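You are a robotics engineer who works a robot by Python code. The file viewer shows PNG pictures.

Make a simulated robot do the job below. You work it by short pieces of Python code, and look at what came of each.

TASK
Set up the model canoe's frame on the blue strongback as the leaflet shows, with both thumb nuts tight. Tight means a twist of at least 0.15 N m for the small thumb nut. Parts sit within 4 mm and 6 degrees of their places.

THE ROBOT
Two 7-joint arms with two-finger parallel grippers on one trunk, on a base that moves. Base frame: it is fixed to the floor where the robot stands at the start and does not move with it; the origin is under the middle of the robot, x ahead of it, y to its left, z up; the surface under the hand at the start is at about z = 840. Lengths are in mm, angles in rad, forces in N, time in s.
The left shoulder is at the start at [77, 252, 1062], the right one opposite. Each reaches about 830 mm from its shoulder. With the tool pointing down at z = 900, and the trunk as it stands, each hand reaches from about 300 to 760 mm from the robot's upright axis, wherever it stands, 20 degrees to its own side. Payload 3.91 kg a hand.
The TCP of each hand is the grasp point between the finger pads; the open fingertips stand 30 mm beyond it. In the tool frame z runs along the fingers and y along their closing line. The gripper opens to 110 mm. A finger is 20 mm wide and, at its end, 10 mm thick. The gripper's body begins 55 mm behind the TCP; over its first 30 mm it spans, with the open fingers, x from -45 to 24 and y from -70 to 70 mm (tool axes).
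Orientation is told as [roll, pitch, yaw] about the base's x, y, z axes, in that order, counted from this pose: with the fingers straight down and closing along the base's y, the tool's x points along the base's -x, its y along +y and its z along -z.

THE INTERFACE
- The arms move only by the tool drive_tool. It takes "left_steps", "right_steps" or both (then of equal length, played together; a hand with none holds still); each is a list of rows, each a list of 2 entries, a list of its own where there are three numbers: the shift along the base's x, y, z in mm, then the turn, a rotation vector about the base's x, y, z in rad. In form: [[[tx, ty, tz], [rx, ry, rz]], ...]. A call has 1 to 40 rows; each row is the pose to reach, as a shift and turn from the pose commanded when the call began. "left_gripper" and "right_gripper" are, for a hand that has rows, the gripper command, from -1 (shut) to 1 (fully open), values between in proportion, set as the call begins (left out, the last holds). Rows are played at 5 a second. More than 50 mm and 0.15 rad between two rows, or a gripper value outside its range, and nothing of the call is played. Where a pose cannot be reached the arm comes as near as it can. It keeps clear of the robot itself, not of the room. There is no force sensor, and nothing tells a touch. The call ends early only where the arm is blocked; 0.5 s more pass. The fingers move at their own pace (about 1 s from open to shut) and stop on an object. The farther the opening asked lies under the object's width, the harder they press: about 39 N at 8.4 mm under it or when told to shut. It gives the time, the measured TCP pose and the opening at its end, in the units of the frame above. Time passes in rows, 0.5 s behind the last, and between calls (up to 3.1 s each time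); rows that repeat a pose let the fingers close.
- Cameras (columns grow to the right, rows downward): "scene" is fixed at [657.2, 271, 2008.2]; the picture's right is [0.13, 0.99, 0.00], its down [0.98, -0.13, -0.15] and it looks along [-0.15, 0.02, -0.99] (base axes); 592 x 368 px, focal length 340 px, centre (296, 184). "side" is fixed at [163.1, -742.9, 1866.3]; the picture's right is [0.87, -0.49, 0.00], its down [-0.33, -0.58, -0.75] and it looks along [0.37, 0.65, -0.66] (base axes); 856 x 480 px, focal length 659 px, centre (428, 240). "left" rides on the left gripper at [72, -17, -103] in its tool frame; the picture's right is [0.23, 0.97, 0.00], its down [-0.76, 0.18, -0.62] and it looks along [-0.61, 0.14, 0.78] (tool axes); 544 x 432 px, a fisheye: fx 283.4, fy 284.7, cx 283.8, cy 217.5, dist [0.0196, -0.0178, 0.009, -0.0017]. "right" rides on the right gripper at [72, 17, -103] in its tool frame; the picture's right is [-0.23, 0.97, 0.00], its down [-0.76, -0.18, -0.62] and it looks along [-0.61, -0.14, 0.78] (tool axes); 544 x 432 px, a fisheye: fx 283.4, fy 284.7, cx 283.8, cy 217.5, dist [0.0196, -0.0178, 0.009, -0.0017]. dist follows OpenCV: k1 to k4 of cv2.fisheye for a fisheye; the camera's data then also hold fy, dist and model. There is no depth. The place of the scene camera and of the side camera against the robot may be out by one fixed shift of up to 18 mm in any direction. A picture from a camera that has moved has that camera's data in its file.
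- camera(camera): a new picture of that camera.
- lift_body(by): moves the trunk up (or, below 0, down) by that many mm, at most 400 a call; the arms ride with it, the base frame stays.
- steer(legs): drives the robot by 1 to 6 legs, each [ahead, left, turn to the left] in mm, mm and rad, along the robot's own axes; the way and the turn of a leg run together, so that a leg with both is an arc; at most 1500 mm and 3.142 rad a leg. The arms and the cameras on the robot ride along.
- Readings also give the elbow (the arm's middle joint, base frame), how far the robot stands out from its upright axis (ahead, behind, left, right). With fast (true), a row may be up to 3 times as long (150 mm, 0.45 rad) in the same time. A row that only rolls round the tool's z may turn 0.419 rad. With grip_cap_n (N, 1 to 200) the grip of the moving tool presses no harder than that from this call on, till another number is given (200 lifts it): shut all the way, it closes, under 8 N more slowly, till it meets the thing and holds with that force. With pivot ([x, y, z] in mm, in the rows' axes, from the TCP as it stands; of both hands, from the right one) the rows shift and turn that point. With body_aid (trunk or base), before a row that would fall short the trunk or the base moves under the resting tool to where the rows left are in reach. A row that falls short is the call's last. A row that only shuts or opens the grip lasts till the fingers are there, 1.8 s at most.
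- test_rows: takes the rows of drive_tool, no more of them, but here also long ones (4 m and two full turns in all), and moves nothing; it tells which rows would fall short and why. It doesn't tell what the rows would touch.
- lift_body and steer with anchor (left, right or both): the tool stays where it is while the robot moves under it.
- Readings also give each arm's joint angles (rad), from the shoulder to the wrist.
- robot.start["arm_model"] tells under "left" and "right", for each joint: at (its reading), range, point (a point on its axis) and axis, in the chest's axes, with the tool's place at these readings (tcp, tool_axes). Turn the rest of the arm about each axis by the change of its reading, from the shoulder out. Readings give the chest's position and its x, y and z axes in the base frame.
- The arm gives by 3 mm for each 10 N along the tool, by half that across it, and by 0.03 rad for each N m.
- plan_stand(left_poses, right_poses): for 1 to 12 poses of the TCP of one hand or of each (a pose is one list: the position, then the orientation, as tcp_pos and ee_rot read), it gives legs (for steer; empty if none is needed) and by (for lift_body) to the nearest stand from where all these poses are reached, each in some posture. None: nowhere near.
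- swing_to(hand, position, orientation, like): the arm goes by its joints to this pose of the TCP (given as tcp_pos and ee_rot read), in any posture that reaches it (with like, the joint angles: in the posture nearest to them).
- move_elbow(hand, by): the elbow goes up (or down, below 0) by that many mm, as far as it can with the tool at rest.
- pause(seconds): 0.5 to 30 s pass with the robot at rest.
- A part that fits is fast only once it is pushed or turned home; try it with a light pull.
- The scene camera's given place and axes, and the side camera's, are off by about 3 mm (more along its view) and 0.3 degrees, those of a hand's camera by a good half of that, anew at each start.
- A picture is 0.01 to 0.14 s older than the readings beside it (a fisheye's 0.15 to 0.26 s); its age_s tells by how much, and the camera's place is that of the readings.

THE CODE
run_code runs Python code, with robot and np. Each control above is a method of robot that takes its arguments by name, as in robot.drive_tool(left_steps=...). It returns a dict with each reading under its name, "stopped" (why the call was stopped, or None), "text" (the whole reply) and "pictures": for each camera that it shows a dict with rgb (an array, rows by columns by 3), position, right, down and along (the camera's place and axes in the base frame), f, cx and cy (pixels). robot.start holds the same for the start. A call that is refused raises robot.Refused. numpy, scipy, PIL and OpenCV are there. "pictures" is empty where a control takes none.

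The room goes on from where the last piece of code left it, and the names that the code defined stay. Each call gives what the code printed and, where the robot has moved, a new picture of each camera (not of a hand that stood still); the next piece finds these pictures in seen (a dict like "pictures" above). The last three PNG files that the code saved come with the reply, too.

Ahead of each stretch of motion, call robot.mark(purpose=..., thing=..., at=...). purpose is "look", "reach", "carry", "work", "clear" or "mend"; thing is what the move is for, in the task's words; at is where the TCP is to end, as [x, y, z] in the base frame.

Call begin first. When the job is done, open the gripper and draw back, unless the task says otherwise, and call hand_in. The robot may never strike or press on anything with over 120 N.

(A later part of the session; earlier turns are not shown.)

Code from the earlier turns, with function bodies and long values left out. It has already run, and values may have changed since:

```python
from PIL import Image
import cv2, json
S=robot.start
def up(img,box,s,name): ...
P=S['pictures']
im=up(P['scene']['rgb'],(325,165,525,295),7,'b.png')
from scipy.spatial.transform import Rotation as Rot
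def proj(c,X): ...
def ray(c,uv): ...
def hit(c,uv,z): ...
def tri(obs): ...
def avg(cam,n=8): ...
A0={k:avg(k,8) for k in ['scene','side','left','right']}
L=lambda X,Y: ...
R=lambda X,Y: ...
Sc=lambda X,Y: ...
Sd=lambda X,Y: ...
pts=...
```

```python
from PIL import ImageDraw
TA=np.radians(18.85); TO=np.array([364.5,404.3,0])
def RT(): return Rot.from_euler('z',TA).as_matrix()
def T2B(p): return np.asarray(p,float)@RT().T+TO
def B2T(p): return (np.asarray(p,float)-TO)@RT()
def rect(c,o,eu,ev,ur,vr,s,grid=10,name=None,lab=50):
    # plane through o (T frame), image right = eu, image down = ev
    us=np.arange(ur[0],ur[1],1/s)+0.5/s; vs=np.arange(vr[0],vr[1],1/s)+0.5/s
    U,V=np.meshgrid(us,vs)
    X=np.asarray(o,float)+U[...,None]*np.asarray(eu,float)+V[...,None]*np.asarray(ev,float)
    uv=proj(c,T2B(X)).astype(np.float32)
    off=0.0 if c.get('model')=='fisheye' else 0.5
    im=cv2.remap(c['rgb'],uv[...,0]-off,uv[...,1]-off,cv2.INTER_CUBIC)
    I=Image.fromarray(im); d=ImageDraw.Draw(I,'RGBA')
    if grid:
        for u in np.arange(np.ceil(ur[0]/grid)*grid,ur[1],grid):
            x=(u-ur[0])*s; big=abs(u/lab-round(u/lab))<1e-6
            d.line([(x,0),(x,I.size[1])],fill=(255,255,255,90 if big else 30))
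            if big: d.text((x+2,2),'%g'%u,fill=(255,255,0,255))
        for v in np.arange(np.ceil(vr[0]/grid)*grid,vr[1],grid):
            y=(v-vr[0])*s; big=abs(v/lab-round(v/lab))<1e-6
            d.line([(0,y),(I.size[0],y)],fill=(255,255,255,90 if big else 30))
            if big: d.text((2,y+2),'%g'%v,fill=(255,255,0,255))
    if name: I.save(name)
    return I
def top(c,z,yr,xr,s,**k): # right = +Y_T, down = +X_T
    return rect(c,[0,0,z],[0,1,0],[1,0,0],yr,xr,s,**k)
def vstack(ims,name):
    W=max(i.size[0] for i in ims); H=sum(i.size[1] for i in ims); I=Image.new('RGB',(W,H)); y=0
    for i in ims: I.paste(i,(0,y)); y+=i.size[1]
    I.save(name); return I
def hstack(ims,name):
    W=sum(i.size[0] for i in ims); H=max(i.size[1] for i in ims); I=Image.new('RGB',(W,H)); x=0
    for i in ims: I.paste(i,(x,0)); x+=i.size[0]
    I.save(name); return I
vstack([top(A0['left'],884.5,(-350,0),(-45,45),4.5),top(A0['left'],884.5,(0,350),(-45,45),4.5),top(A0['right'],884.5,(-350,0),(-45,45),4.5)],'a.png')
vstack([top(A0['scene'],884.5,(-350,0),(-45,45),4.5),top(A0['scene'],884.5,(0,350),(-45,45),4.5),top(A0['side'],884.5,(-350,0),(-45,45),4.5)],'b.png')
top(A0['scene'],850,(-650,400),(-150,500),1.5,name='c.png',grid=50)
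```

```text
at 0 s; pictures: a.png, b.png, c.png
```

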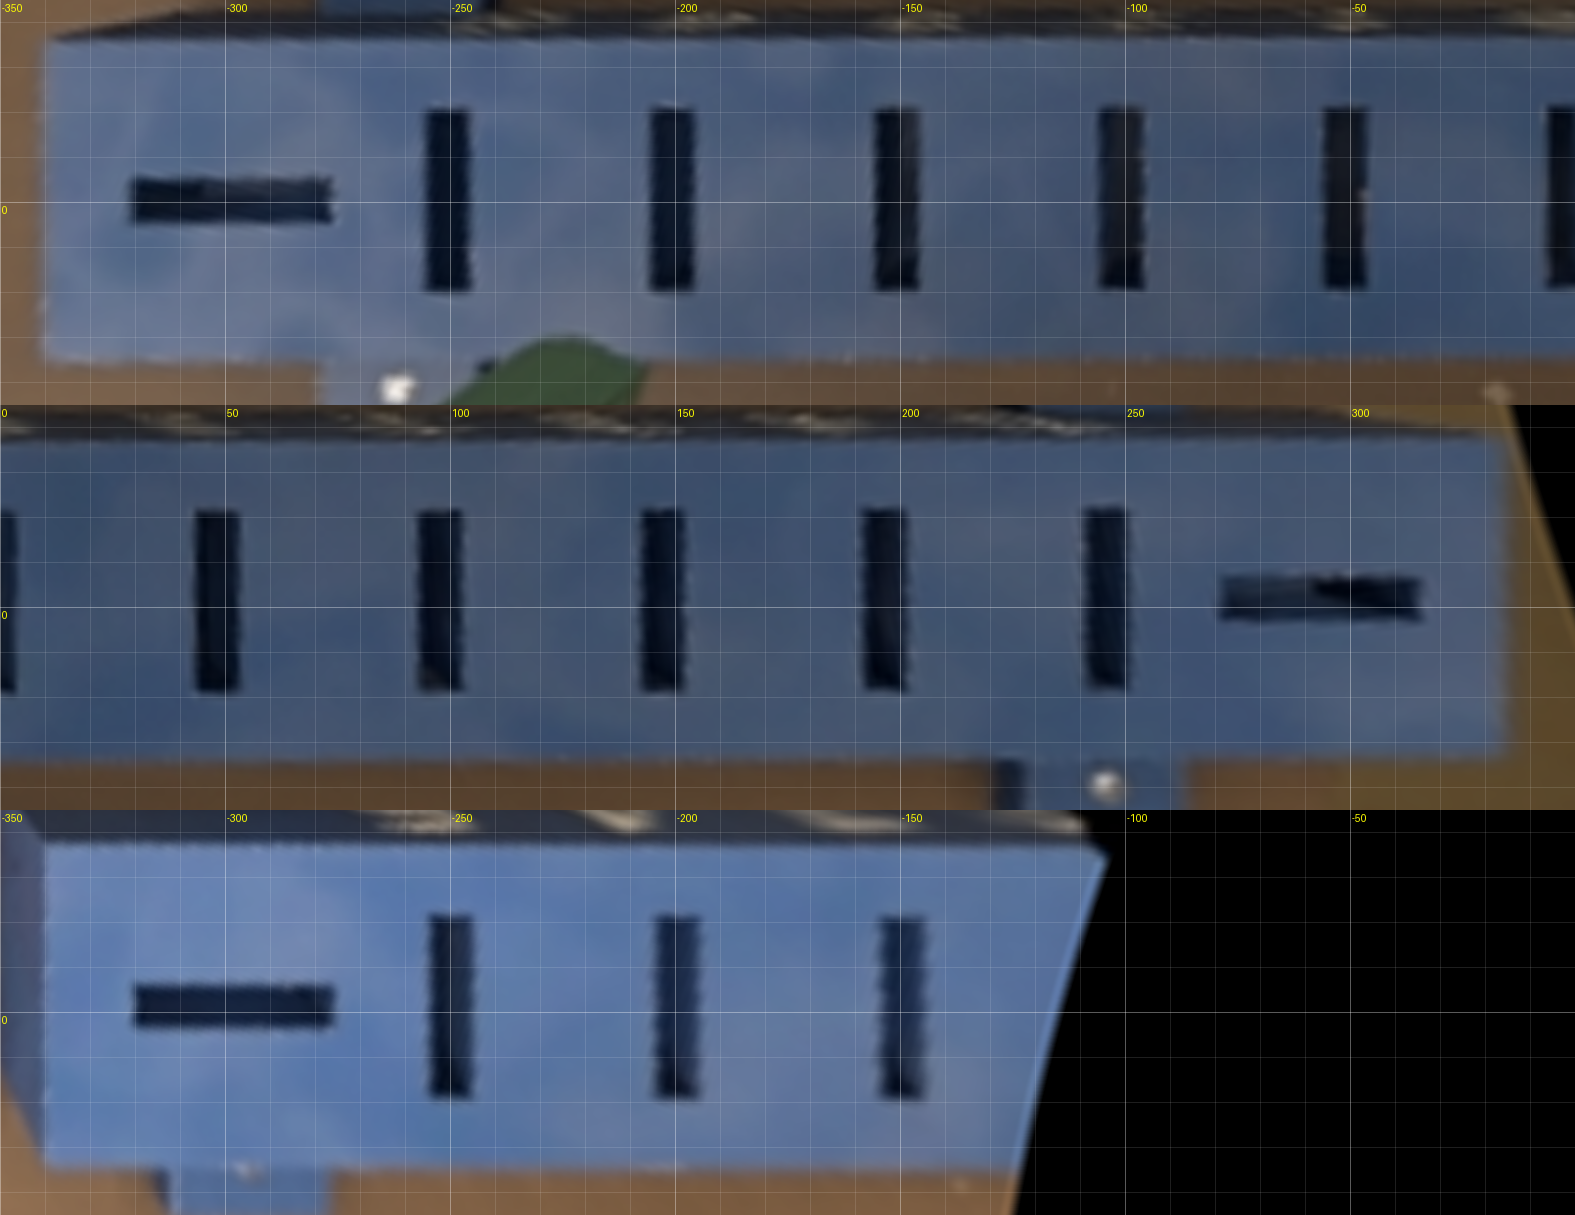

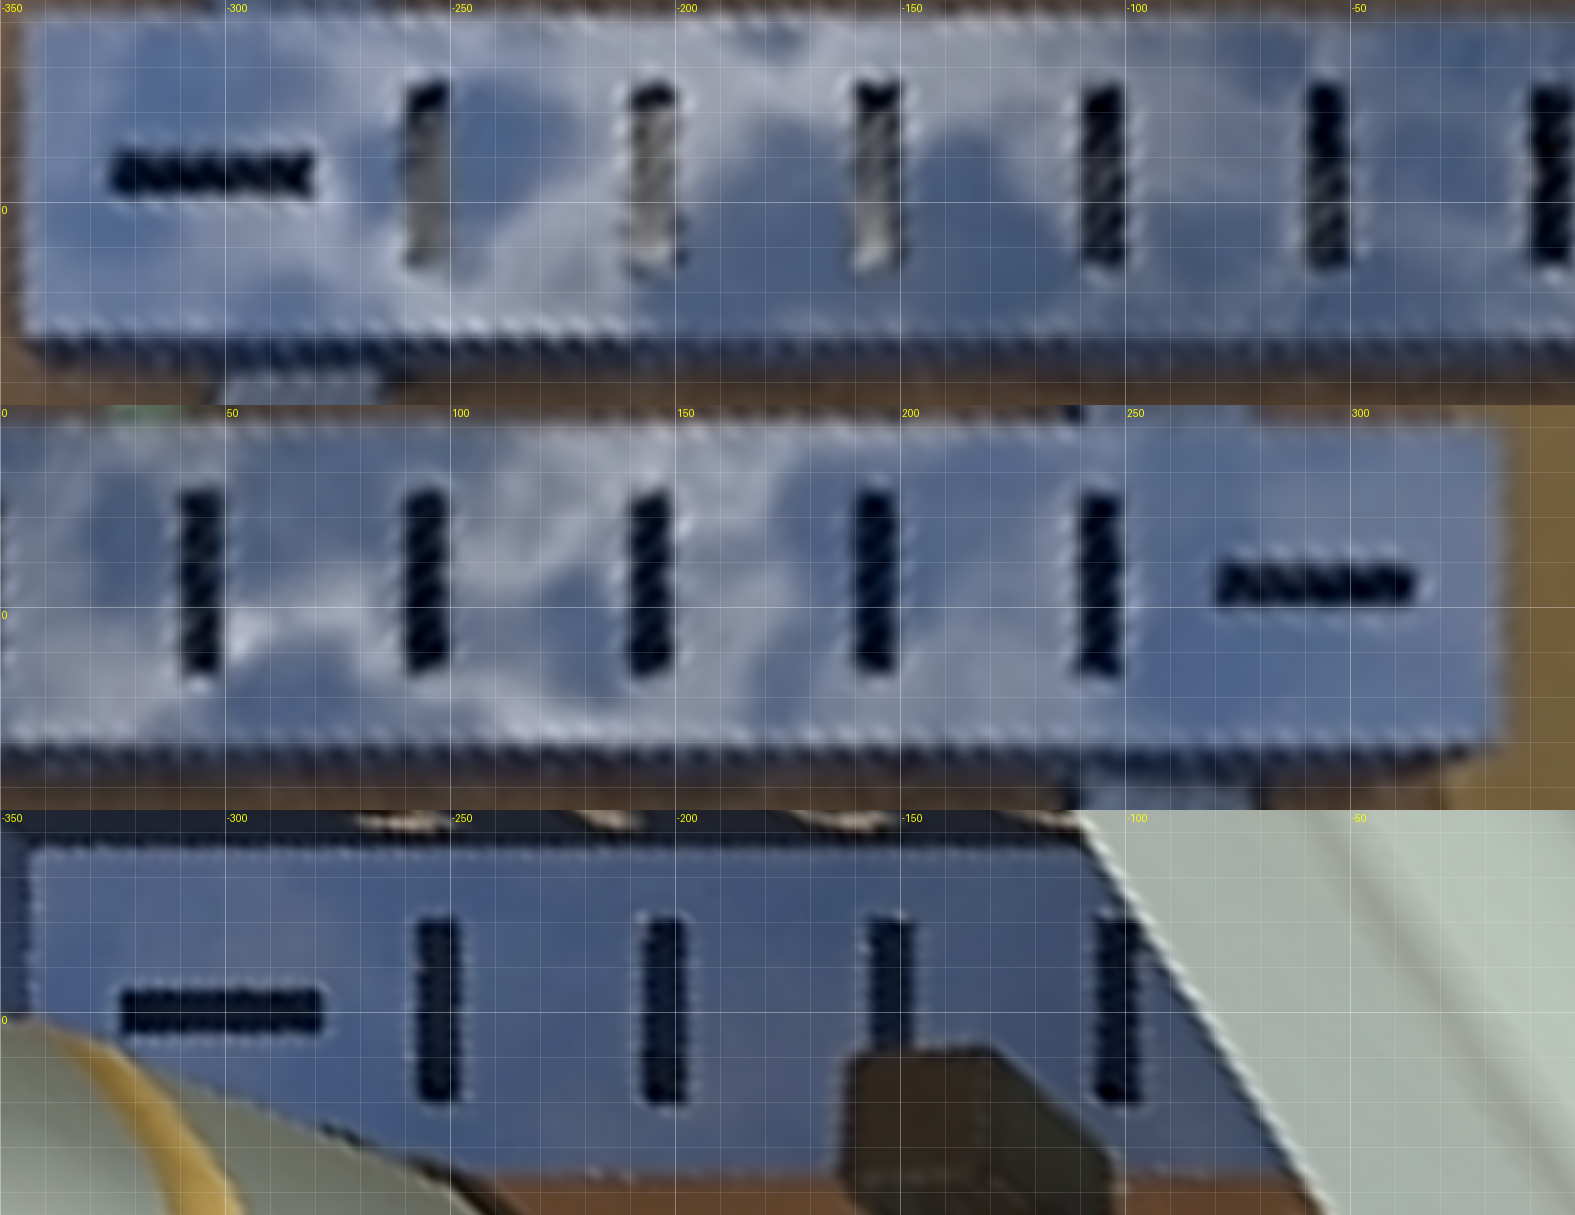

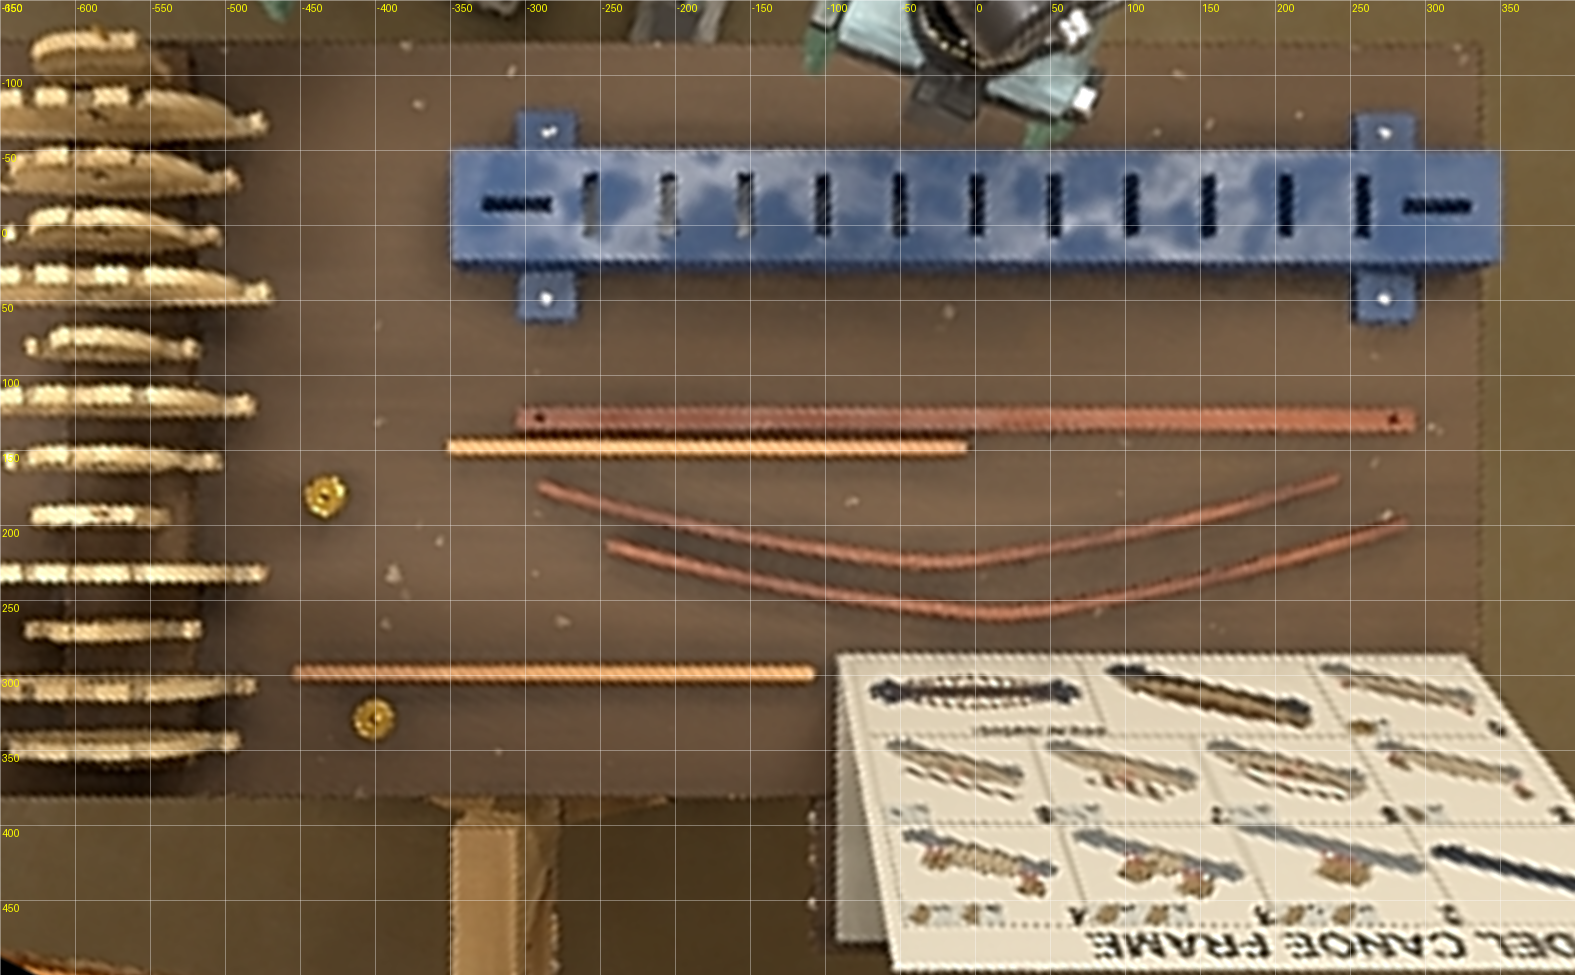

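```python
from scipy.optimize import least_squares
from scipy.ndimage import map_coordinates, gaussian_filter
CAL={k:np.zeros(6) for k in ['scene','side','left','right']}
def cc(c,name,p=None):
    p=CAL[name] if p is None else p
    M=np.stack([c['right'],c['down'],c['along']],1); U,_,Vt=np.linalg.svd(M); M=U@Vt
    M2=M@Rot.from_rotvec(p[3:]).as_matrix()
    o=dict(c); o['position']=c['position']+M@p[:3]; o['right'],o['down'],o['along']=M2.T
    return o
def poff(c): return 0.0 if c.get('model')=='fisheye' else 0.5
def samp(img,uv,off): return map_coordinates(img,[uv[...,1]-off,uv[...,0]-off],order=3,mode='nearest')
def find_edge(c,img,X,tan,out,rng=2.5,minstep=8,pol=1):
    # X 3D pts (base), tan tangent, out = direction in which the image gets brighter (pol=1) ; returns uv, normals, ok
    X=np.atleast_2d(X); uv=proj(c,X); t=proj(c,X+0.5*tan)-uv; t/=np.linalg.norm(t,axis=1)[:,None]
    n=np.stack([-t[:,1],t[:,0]],1); o=proj(c,X+0.5*out)-uv; n*=np.sign((n*o).sum(1))[:,None]
    s=np.arange(-rng,rng+1e-6,0.1)
    Pp=uv[:,None]+(s+0.5)[None,:,None]*n[:,None]; Pm=uv[:,None]+(s-0.5)[None,:,None]*n[:,None]
    g=0
    for a in (-0.5,0,0.5):
        g=g+samp(img,Pp+a*t[:,None],poff(c))-samp(img,Pm+a*t[:,None],poff(c))
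    g=g/3
    g=g*pol if pol else np.abs(g)
    i=g.argmax(1); gm=g.max(1); ok=(gm>minstep)&(i>1)&(i<len(s)-2)
    H,W=img.shape; ok&=(uv[:,0]>3)&(uv[:,0]<W-4)&(uv[:,1]>3)&(uv[:,1]<H-4)
    w=np.clip(g-0.6*gm[:,None],0,None)*(np.abs(s[None]-s[i][:,None])<1.2); sm=(w*s).sum(1)/np.maximum(w.sum(1),1e-9)
    return uv+sm[:,None]*n,n,ok
# strongback model: q=[x,y,z,yaw,pitch,halfL,halfW,stemY,stemHalfL]
def sb_edges(which=None):
    E=[]
    for k in list(range(-5,6))+['R','L']:
        if which is not None and k not in which: continue
        for sg in (-1,1):
            for a in np.linspace(-0.75,0.75,8): E.append((k,a,sg,0))
            for a in (-0.3,0,0.3): E.append((k,sg,a,1))
    return E
def sb_pts(q,E):
    X=[];Tn=[];O=[]
    for k,a,b,e in E:
        if isinstance(k,str):
            X.append([b*q[6],(q[7] if k=='L' else -q[7])+a*q[8],0]); Tn.append([0,1,0] if e==0 else [1,0,0]); O.append([b,0,0] if e==0 else [0,a,0])
        else:
            X.append([a*q[5],k*q[4]+b*q[6],0]); Tn.append([1,0,0] if e==0 else [0,1,0]); O.append([0,b,0] if e==0 else [a,0,0])
    M=Rot.from_euler('z',q[3]).as_matrix()
    return np.array(X,float)@M.T+q[:3],np.array(Tn,float)@M.T,np.array(O,float)@M.T
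q=np.array([364.5,403.5,885.,TA,50,20.3,4.75,298,22.3]); q[2]=883
# rough start from hand-picked points
def blue(c): return c['rgb'][...,2].astype(float)
man={'left':[((-298,),L(361,383)),((-250,),L(446,361)),((0,),L(1015,284)),((250,),L(1503,300)),((298,),L(1566,310))],
 'right':[((-298,),R(1178,305)),((-250,),R(1298,247)),((-150,),R(1512,155))],
 'scene':[((-298,),Sc(488,444)),((-250,),Sc(540,418)),((250,),Sc(1065,168)),((298,),Sc(1113,144))],
 'side':[((-298,),Sd(393,532)),((-250,),Sd(319,480)),((-200,),Sd(246,426))]}
names=['scene','side','left','right']
sig={'scene':[8,8,8,.005,.005,.005],'side':[8,8,8,.005,.005,.005],'left':[1.7,1.7,2.2,.003,.003,.003],'right':[1.7,1.7,2.2,.003,.003,.003]}
def res0(x):
    r=[]
    for i,n in enumerate(names):
        p=x[4+6*i:10+6*i]; c=cc(A0[n],n,p)
        for (y,),(_,uv) in man[n]:
            X=x[:3]+y*np.array([-np.sin(x[3]),np.cos(x[3]),0]); r+=list((proj(c,X)-uv+(0.5 if n in('left','right') else 0))/0.4)
        r+=list(p/sig[n])
    return np.array(r)
s=least_squares(res0,np.r_[q[:4],np.zeros(24)]); q[:4]=s.x[:4]
for i,n in enumerate(names): CAL[n]=s.x[4+6*i:10+6*i]
print(q,np.degrees(q[3]))
vis={'scene':[-2,-1,0,1,2,3,4,5,'R','L'],'side':['R',-5,-4],'left':None,'right':['R',-5,-4,-3]}
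for it in range(2):
    OB=[]
    for n in names:
        E=sb_edges(vis[n]); X,Tn,O=sb_pts(q,E); uv,nn,ok=find_edge(cc(A0[n],n),blue(A0[n]),X,Tn,O,rng=1.8)
        OB.append((n,A0[n],[e for e,o in zip(E,ok) if o],uv[ok],nn[ok]))
    def res1(x):
        r=[]
        for n,c,E,uv,nn in OB:
            i=names.index(n); X,_,_=sb_pts(x[:9],E); r.append(((proj(cc(c,n,x[9+6*i:15+6*i]),X)-uv)*nn).sum(1)/0.4)
        for i,n in enumerate(names): r.append(x[9+6*i:15+6*i]/sig[n])
        r.append([(x[4]-50)/0.5])
        return np.concatenate(r)
    s=least_squares(res1,np.r_[q,np.concatenate([CAL[n] for n in names])],loss='soft_l1',x_scale='jac'); q=s.x[:9]
    for i,n in enumerate(names): CAL[n]=s.x[9+6*i:15+6*i]
    print(q,np.degrees(q[3]),np.std(s.fun)*0.4)
for n in names: print(n,CAL[n][:3],np.degrees(CAL[n][3:]))
```

```text
[363.53 403.17 882.91   0.33  50.    20.3    4.75 298.    22.3 ] 18.888271415335964
[363.64 404.57 883.03   0.33  50.09  20.28   4.8  298.71  22.17] 18.811963709158356 0.12618905459042795
[363.65 404.58 883.     0.33  50.09  20.28   4.79 298.74  22.16] 18.816471555310088 0.1255724436224275
scene [ 4.21  2.57 -2.43] [-0.01  0.15 -0.07]
side [-2.02  0.13  3.74] [-0.02 -0.02  0.03]
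left [-0.19  0.27 -0.99] [0.02 0.15 0.28]
right [-0.08 -0.38  0.76] [-0.06 -0.03 -0.07]
at 0 s; pictures: none, as the robot has not moved
```

```python
TA=q[3]; TO=np.array([q[0],q[1],0]); ZS=q[2]
C0={n:cc(A0[n],n) for n in names}
L=lambda X,Y:(C0['left'],np.array([X/3-.5,Y/3-.5]))
R=lambda X,Y:(C0['right'],np.array([X/4+149.5,Y/4+19.5]))
Sc=lambda X,Y:(C0['scene'],np.array([X/4+120,Y/4+70]))
Sd=lambda X,Y:(C0['side'],np.array([X/4.5+260,Y/4.5+190]))
def tt(*o):
    X,r=tri(o); return B2T(X),r
print('hook m1a',*tt(R(637,428),Sc(280,477),L(103,376)))
print('hook m0',*tt(R(812,700),Sc(338,595),L(180,541)))
print('hook m0 r',*tt(Sd(1118,868),Sc(116,697)))
print('hook m2a l',*tt(Sd(881,533),Sc(360,681),R(857,855)))
print('hook m2a r',*tt(Sd(1203,741),Sc(166,773)))
print('hook m1b l',*tt(Sd(1022,397),Sc(425,799)))
print('hook m1b r',*tt(Sd(1365,600),Sc(209,905)))
print('hook m3b r',*tt(Sd(1465,443),Sc(283,1026)))
print('stud',*tt(R(271,600),Sc(143,469)))
print('m0 notch',*tt(R(553,928),Sd(932,650)))
print('table speck',*tt(R(843,146),L(257,247),Sc(387,409),Sd(377,783)))
print('table speck',*tt(R(757,46),L(226,184),Sc(360,374),Sd(241,737)))
print('nut',*tt(R(970,817),Sc(448,717),Sd(884,493)))
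print('nut2',*tt(Sc(558,864),Sd(1027,300)))
print('keel hole',*tt(R(1245,577),Sc(577,584)),*tt(L(1461,502),Sc(1164,297)))
hstack([top(C0['scene'],900,(-690,-440),(-130,380),2.6),top(C0['scene'],965,(-690,-440),(-130,380),2.6)],'a.png')
```

```text
hook m1a [ -48.18 -464.07  890.51] [array([-0.7, -2.5]), array([0.5, 0.4]), array([-0.9,  1.1])]
hook m0 [  60.59 -460.14  891.82] [array([-1.2, -2.7]), array([ 0.3, -0.1]), array([-0.4,  2.3])]
hook m0 r [  58.51 -653.45  899.47] [array([-0.8,  0.1]), array([-0.2,  0.4])]
hook m2a l [ 132.36 -471.57  899.25] [array([-0. ,  0.6]), array([-0. , -0.1]), array([0.7, 0.6])]
hook m2a r [ 131.76 -641.27  899.4 ] [array([-1.1,  0.2]), array([-0.3,  0.6])]
hook m1b l [ 240.7  -463.84  898.9 ] [array([-0.5,  0.1]), array([-0.1,  0.3])]
hook m1b r [ 239.83 -649.54  900.49] [array([-0.8,  0.1]), array([-0.2,  0.5])]
hook m3b r [ 347.9  -632.62  902.09] [array([-0.4,  0.1]), array([-0.1,  0.3])]
stud [ -82.84 -542.4   971.6 ] [array([ 3.3, -1.4]), array([-1.2,  0.1])]
m0 notch [  59.48 -556.62  951.67] [array([0.7, 1.1]), array([-0.4,  0.8])]
table speck [ -77.34 -367.96  838.02] [array([ 0.1, -0.3]), array([-0.2,  0.1]), array([ 0.1, -0. ]), array([0.2, 0.1])]
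table speck [-115.71 -361.3   874.83] [array([19.1, -4.1]), array([-7.6,  2.3]), array([ 1.6, -4. ]), array([11.1,  8.5])]
nut [ 187.47 -428.67  850.02] [array([0.6, 0.7]), array([ 0., -0.]), array([-0.1,  0.7])]
nut2 [ 336.09 -397.01  851.82] [array([-0. ,  0.1]), array([-0.1,  0. ])]
keel hole [ 135.22 -285.31  847.2 ] [array([ 0.5, -0.5]), array([-0.2,  0.3])] [135.72 287.56 846.  ] [array([ 0.4, -0.1]), array([-0.1,  0.2])]
at 0 s; pictures: a.png
```

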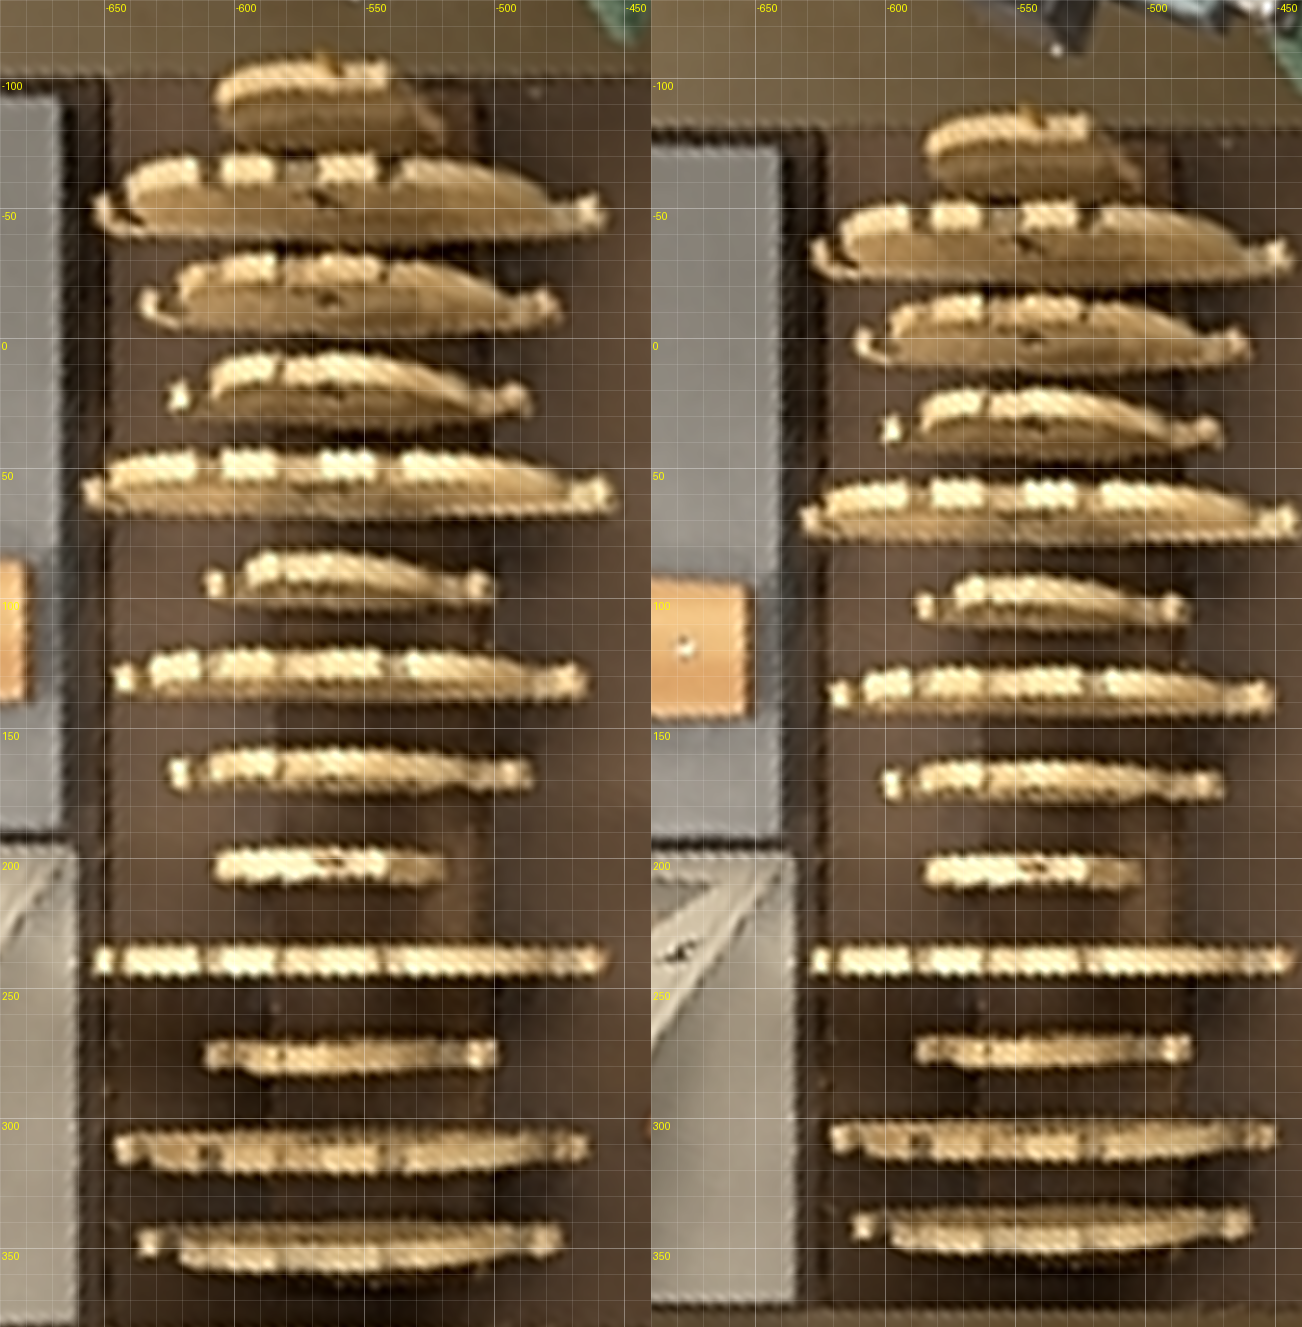

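```python
RX=[-84.7+36*i for i in range(13)]; RY=-557.
def face(c,x,s=4,yr=(-110,110),zr=(-990,-830),y0=None,**k): # right=+Y, down=-z
    return rect(c,[x,RY if y0 is None else y0,0],[0,1,0],[0,0,-1],yr,zr,s,**k)
a=hstack([face(C0['right'],RX[0]-4,3.6),face(C0['right'],RX[1]-4,3.6)],'t.png')
b=hstack([face(C0['right'],RX[2]-4,3.6),face(C0['right'],RX[4]-4,3.6)],'t.png')
vstack([a,b],'a.png')
a=hstack([face(C0['side'],RX[4]-4,3.6),face(C0['side'],RX[6]-4,3.6)],'t.png')
b=hstack([face(C0['side'],RX[8]-4,3.6),face(C0['side'],RX[9]-4,3.6)],'t.png')
vstack([a,b],'b.png')
a=hstack([face(C0['side'],RX[5]-4,3.6),face(C0['side'],RX[7]-4,3.6)],'t.png')
b=hstack([face(C0['side'],RX[11]-4,3.6),face(C0['side'],RX[12]-4,3.6)],'t.png')
vstack([a,b],'c.png')
```

```text
at 0 s; pictures: b.png, t.png, c.png
```

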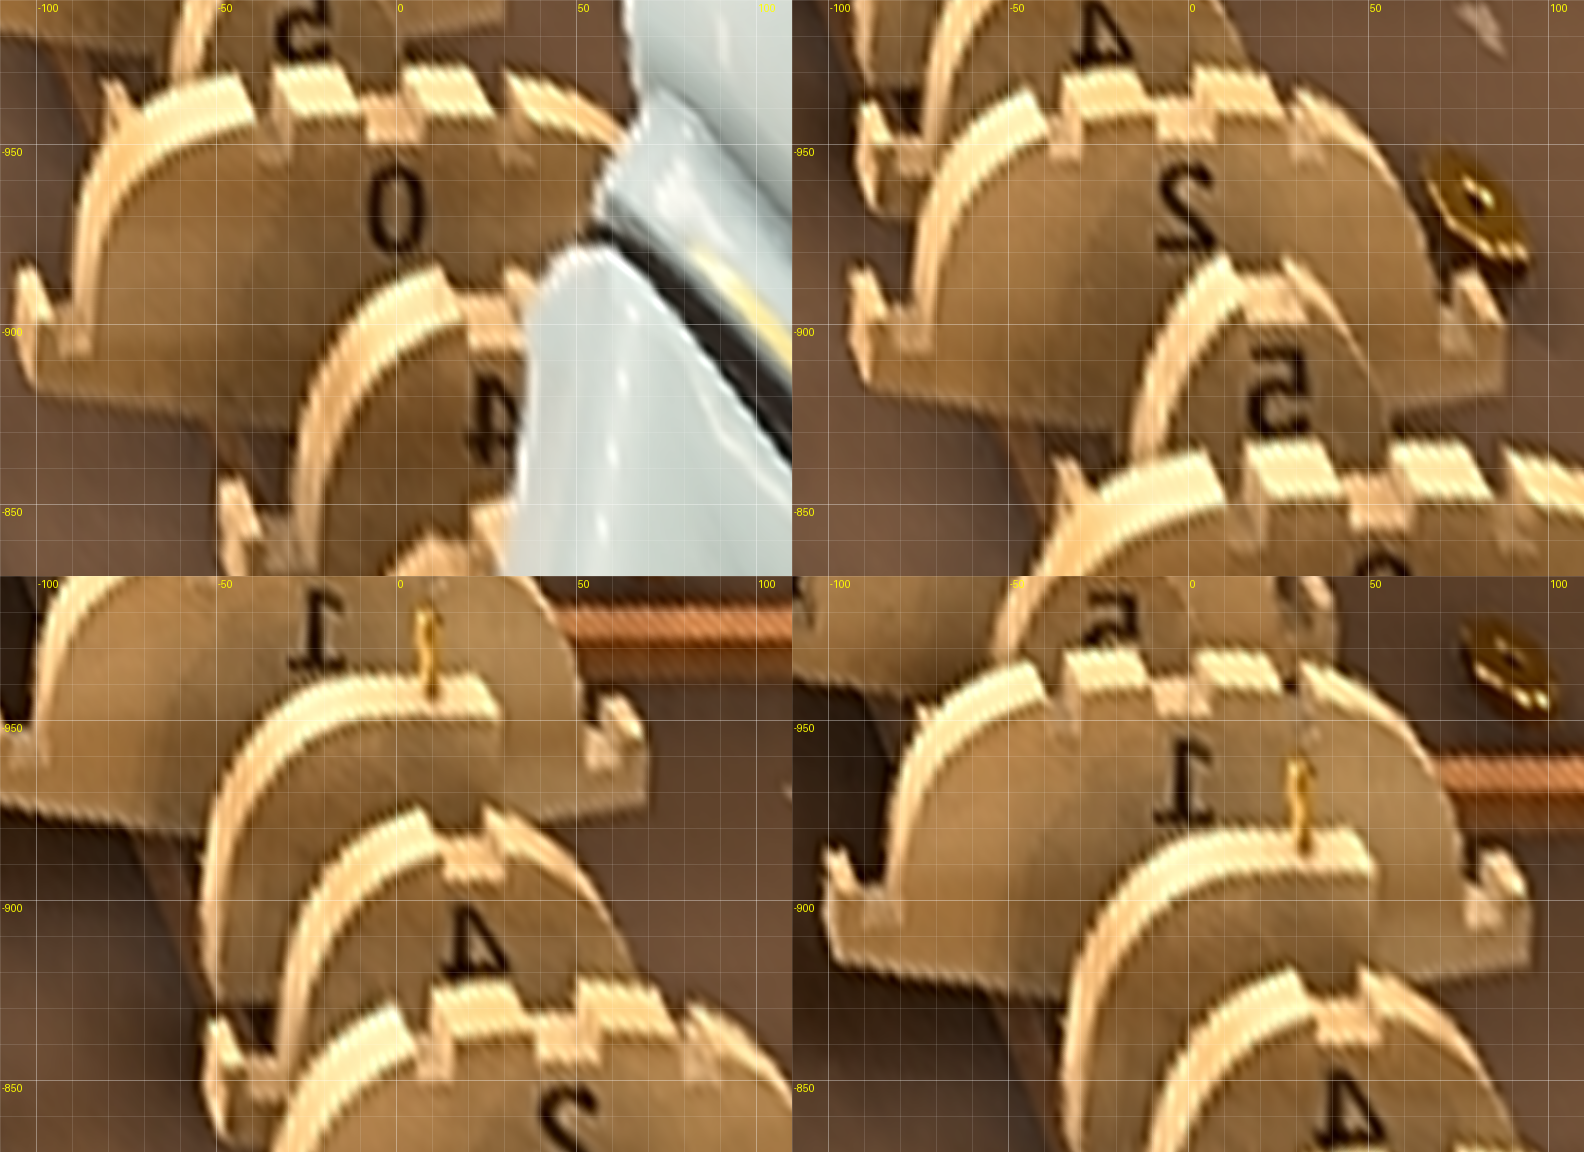

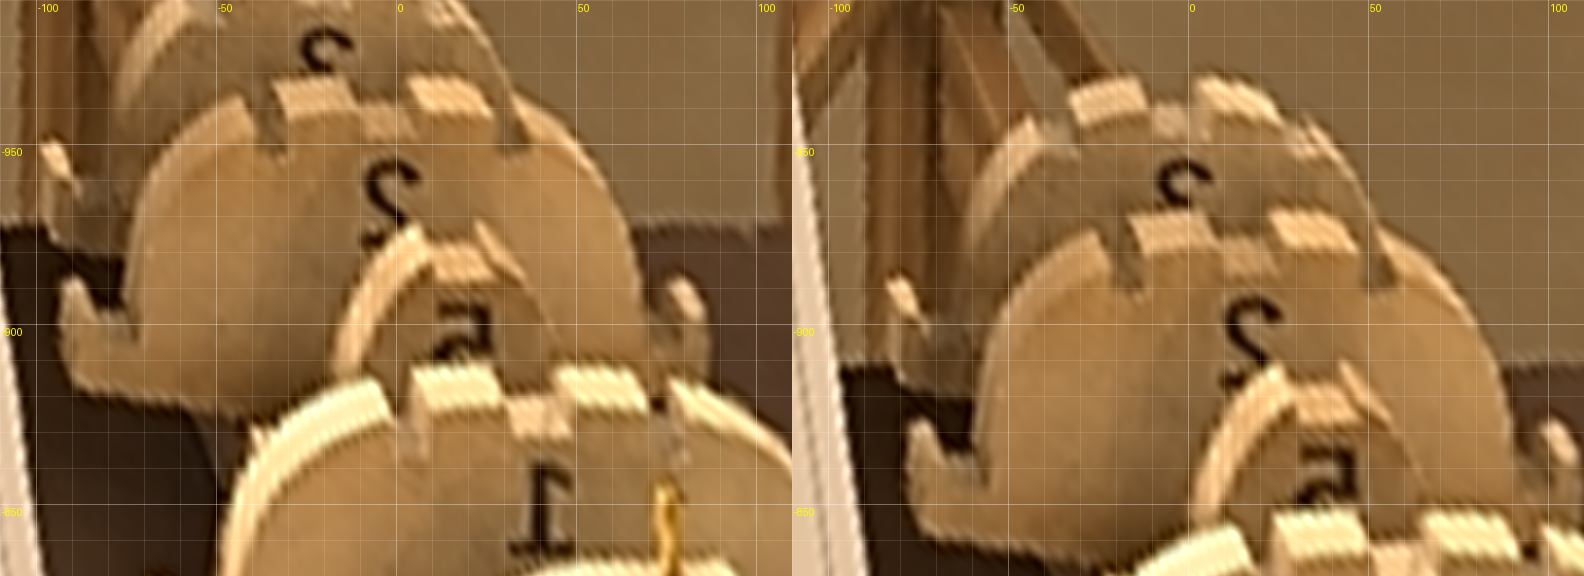

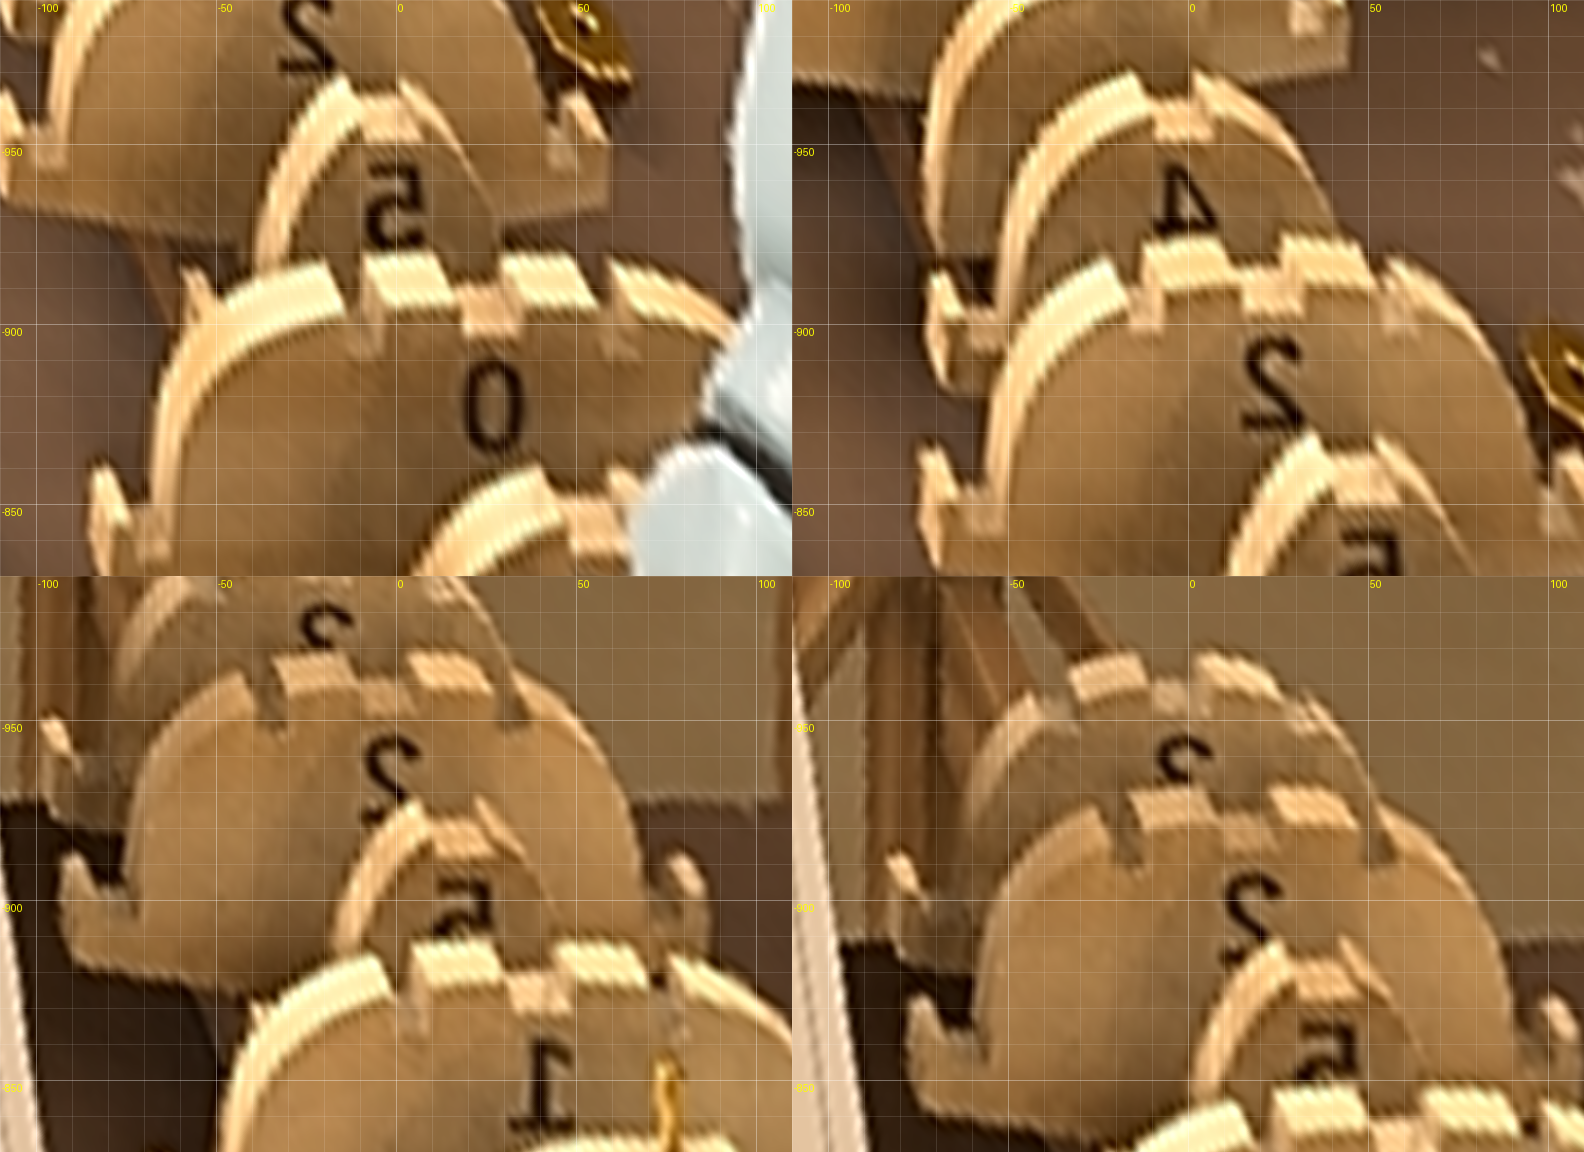

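View /workdir/runs/start0/a.png

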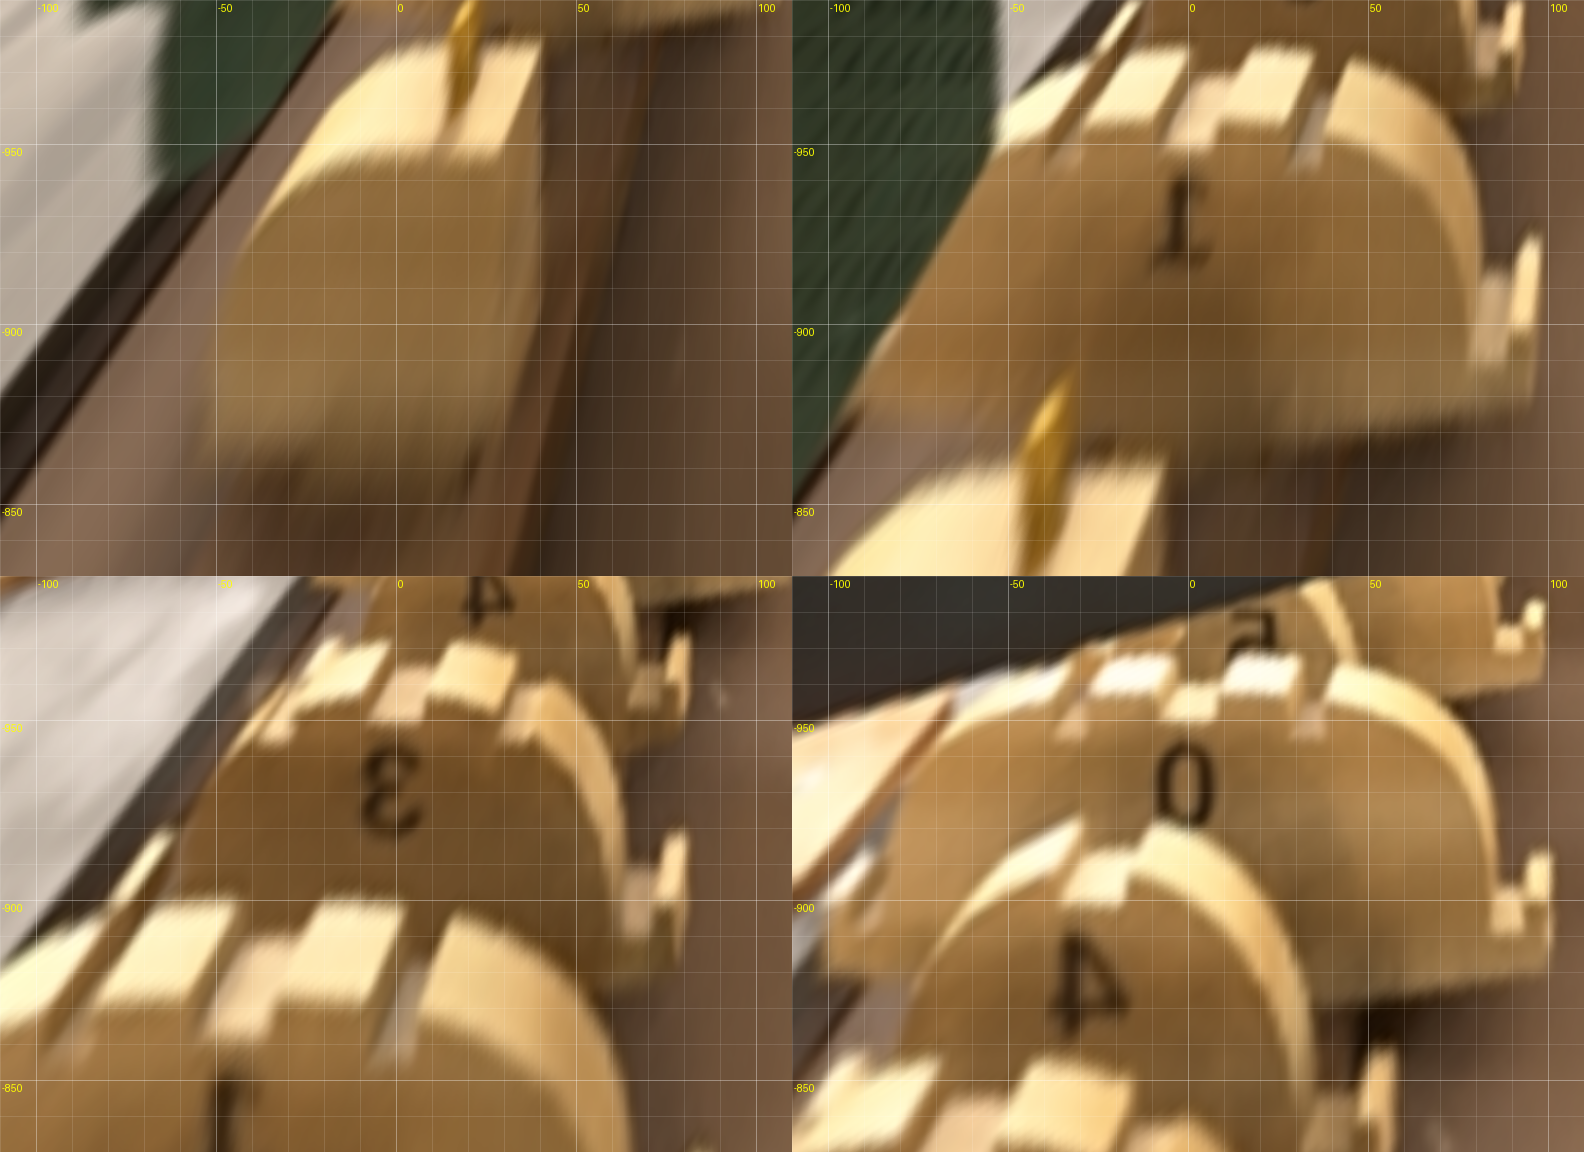

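```python
R0=np.diag([-1.,1,-1])
def Rtool(rpy): return Rot.from_euler('xyz',rpy).as_matrix()@R0
def rpy_of(M): return Rot.from_matrix(M@R0).as_euler('xyz')
def poseT(p,yawT): return list(T2B(p))+[0,0,float((np.radians(yawT)+TA+np.pi)%(2*np.pi)-np.pi)]
ps=[poseT([RX[12],RY,955],-90),poseT([RX[12],RY,1060],-90),poseT([RX[0],RY,950],-90),poseT([0,250,975],0),poseT([0,250,1050],0),poseT([0,-250,975],0),poseT([0,290,970],90),poseT([0,-290,970],-90),poseT([336,-397,872],-90),poseT([265,20,870],-90)]
print(robot.plan_stand(right_poses=ps))
print(robot.plan_stand(right_poses=[ps[0],ps[1],ps[2],poseT([0,150,975],0),ps[5]]))
AM=S['arm_model']
def fk(side,th,full=False):
    m=AM[side]; M=np.eye(3); t=np.zeros(3); pts=[];axs=[]
    for i in range(7):
        a=np.array(m['axis'][i]); a/=np.linalg.norm(a); p=np.array(m['point'][i])
        pts.append(M@p+t); axs.append(M@a)
        Ri=Rot.from_rotvec(a*(th[i]-m['at'][i])).as_matrix(); t=M@(p-Ri@p)+t; M=M@Ri
    P=M@np.array(m['tcp'])+t; Q=M@np.array(m['tool_axes']).T
    return (P,Q,np.array(pts),np.array(axs)) if full else (P,Q)
Cp=np.array(S['chest position']); Cm=np.array(S['chest axes']).T
for sd in('left','right'):
    P_,Q_,pts_,ax_=fk(sd,S[sd+'_joint angles'],True); print(Cm@P_+Cp,rpy_of(Cm@Q_)); print(pts_@Cm.T+Cp)
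```

```text
{'stopped': None, 'text': 'legs: None\nby: None', 'legs': None, 'by': None, 'pictures': {}}
{'stopped': None, 'text': 'legs: [[75.0, 75.0, 0.0], [0.0, 0.0, 1.047]]\nby: -100.0', 'legs': [[75.0, 75.0, 0.0], [0.0, 0.0, 1.047]], 'by': -100.0, 'pictures': {}}
[ 371.01  337.38 1124.71] [-0.  0. -0.]
[[  77.71  182.3  1062.13]
 [  77.71  252.3  1062.13]
 [  82.44  332.77 1121.02]
 [ 119.75  511.15 1269.21]
 [ 208.5   467.82 1297.81]
 [ 370.98  337.69 1314.79]
 [ 371.01  337.6  1259.77]]
[ 427.45  -67.86 1093.43] [ 0. -0. -0.]
[[  77.71 -181.7  1062.13]
 [  77.71 -251.7  1062.13]
 [ 166.62 -288.59 1088.65]
 [ 381.13 -348.48 1163.12]
 [ 414.7  -262.67 1208.62]
 [ 427.26  -68.   1283.45]
 [ 427.28  -67.96 1228.49]]
at 0 s; pictures: scene, side
```

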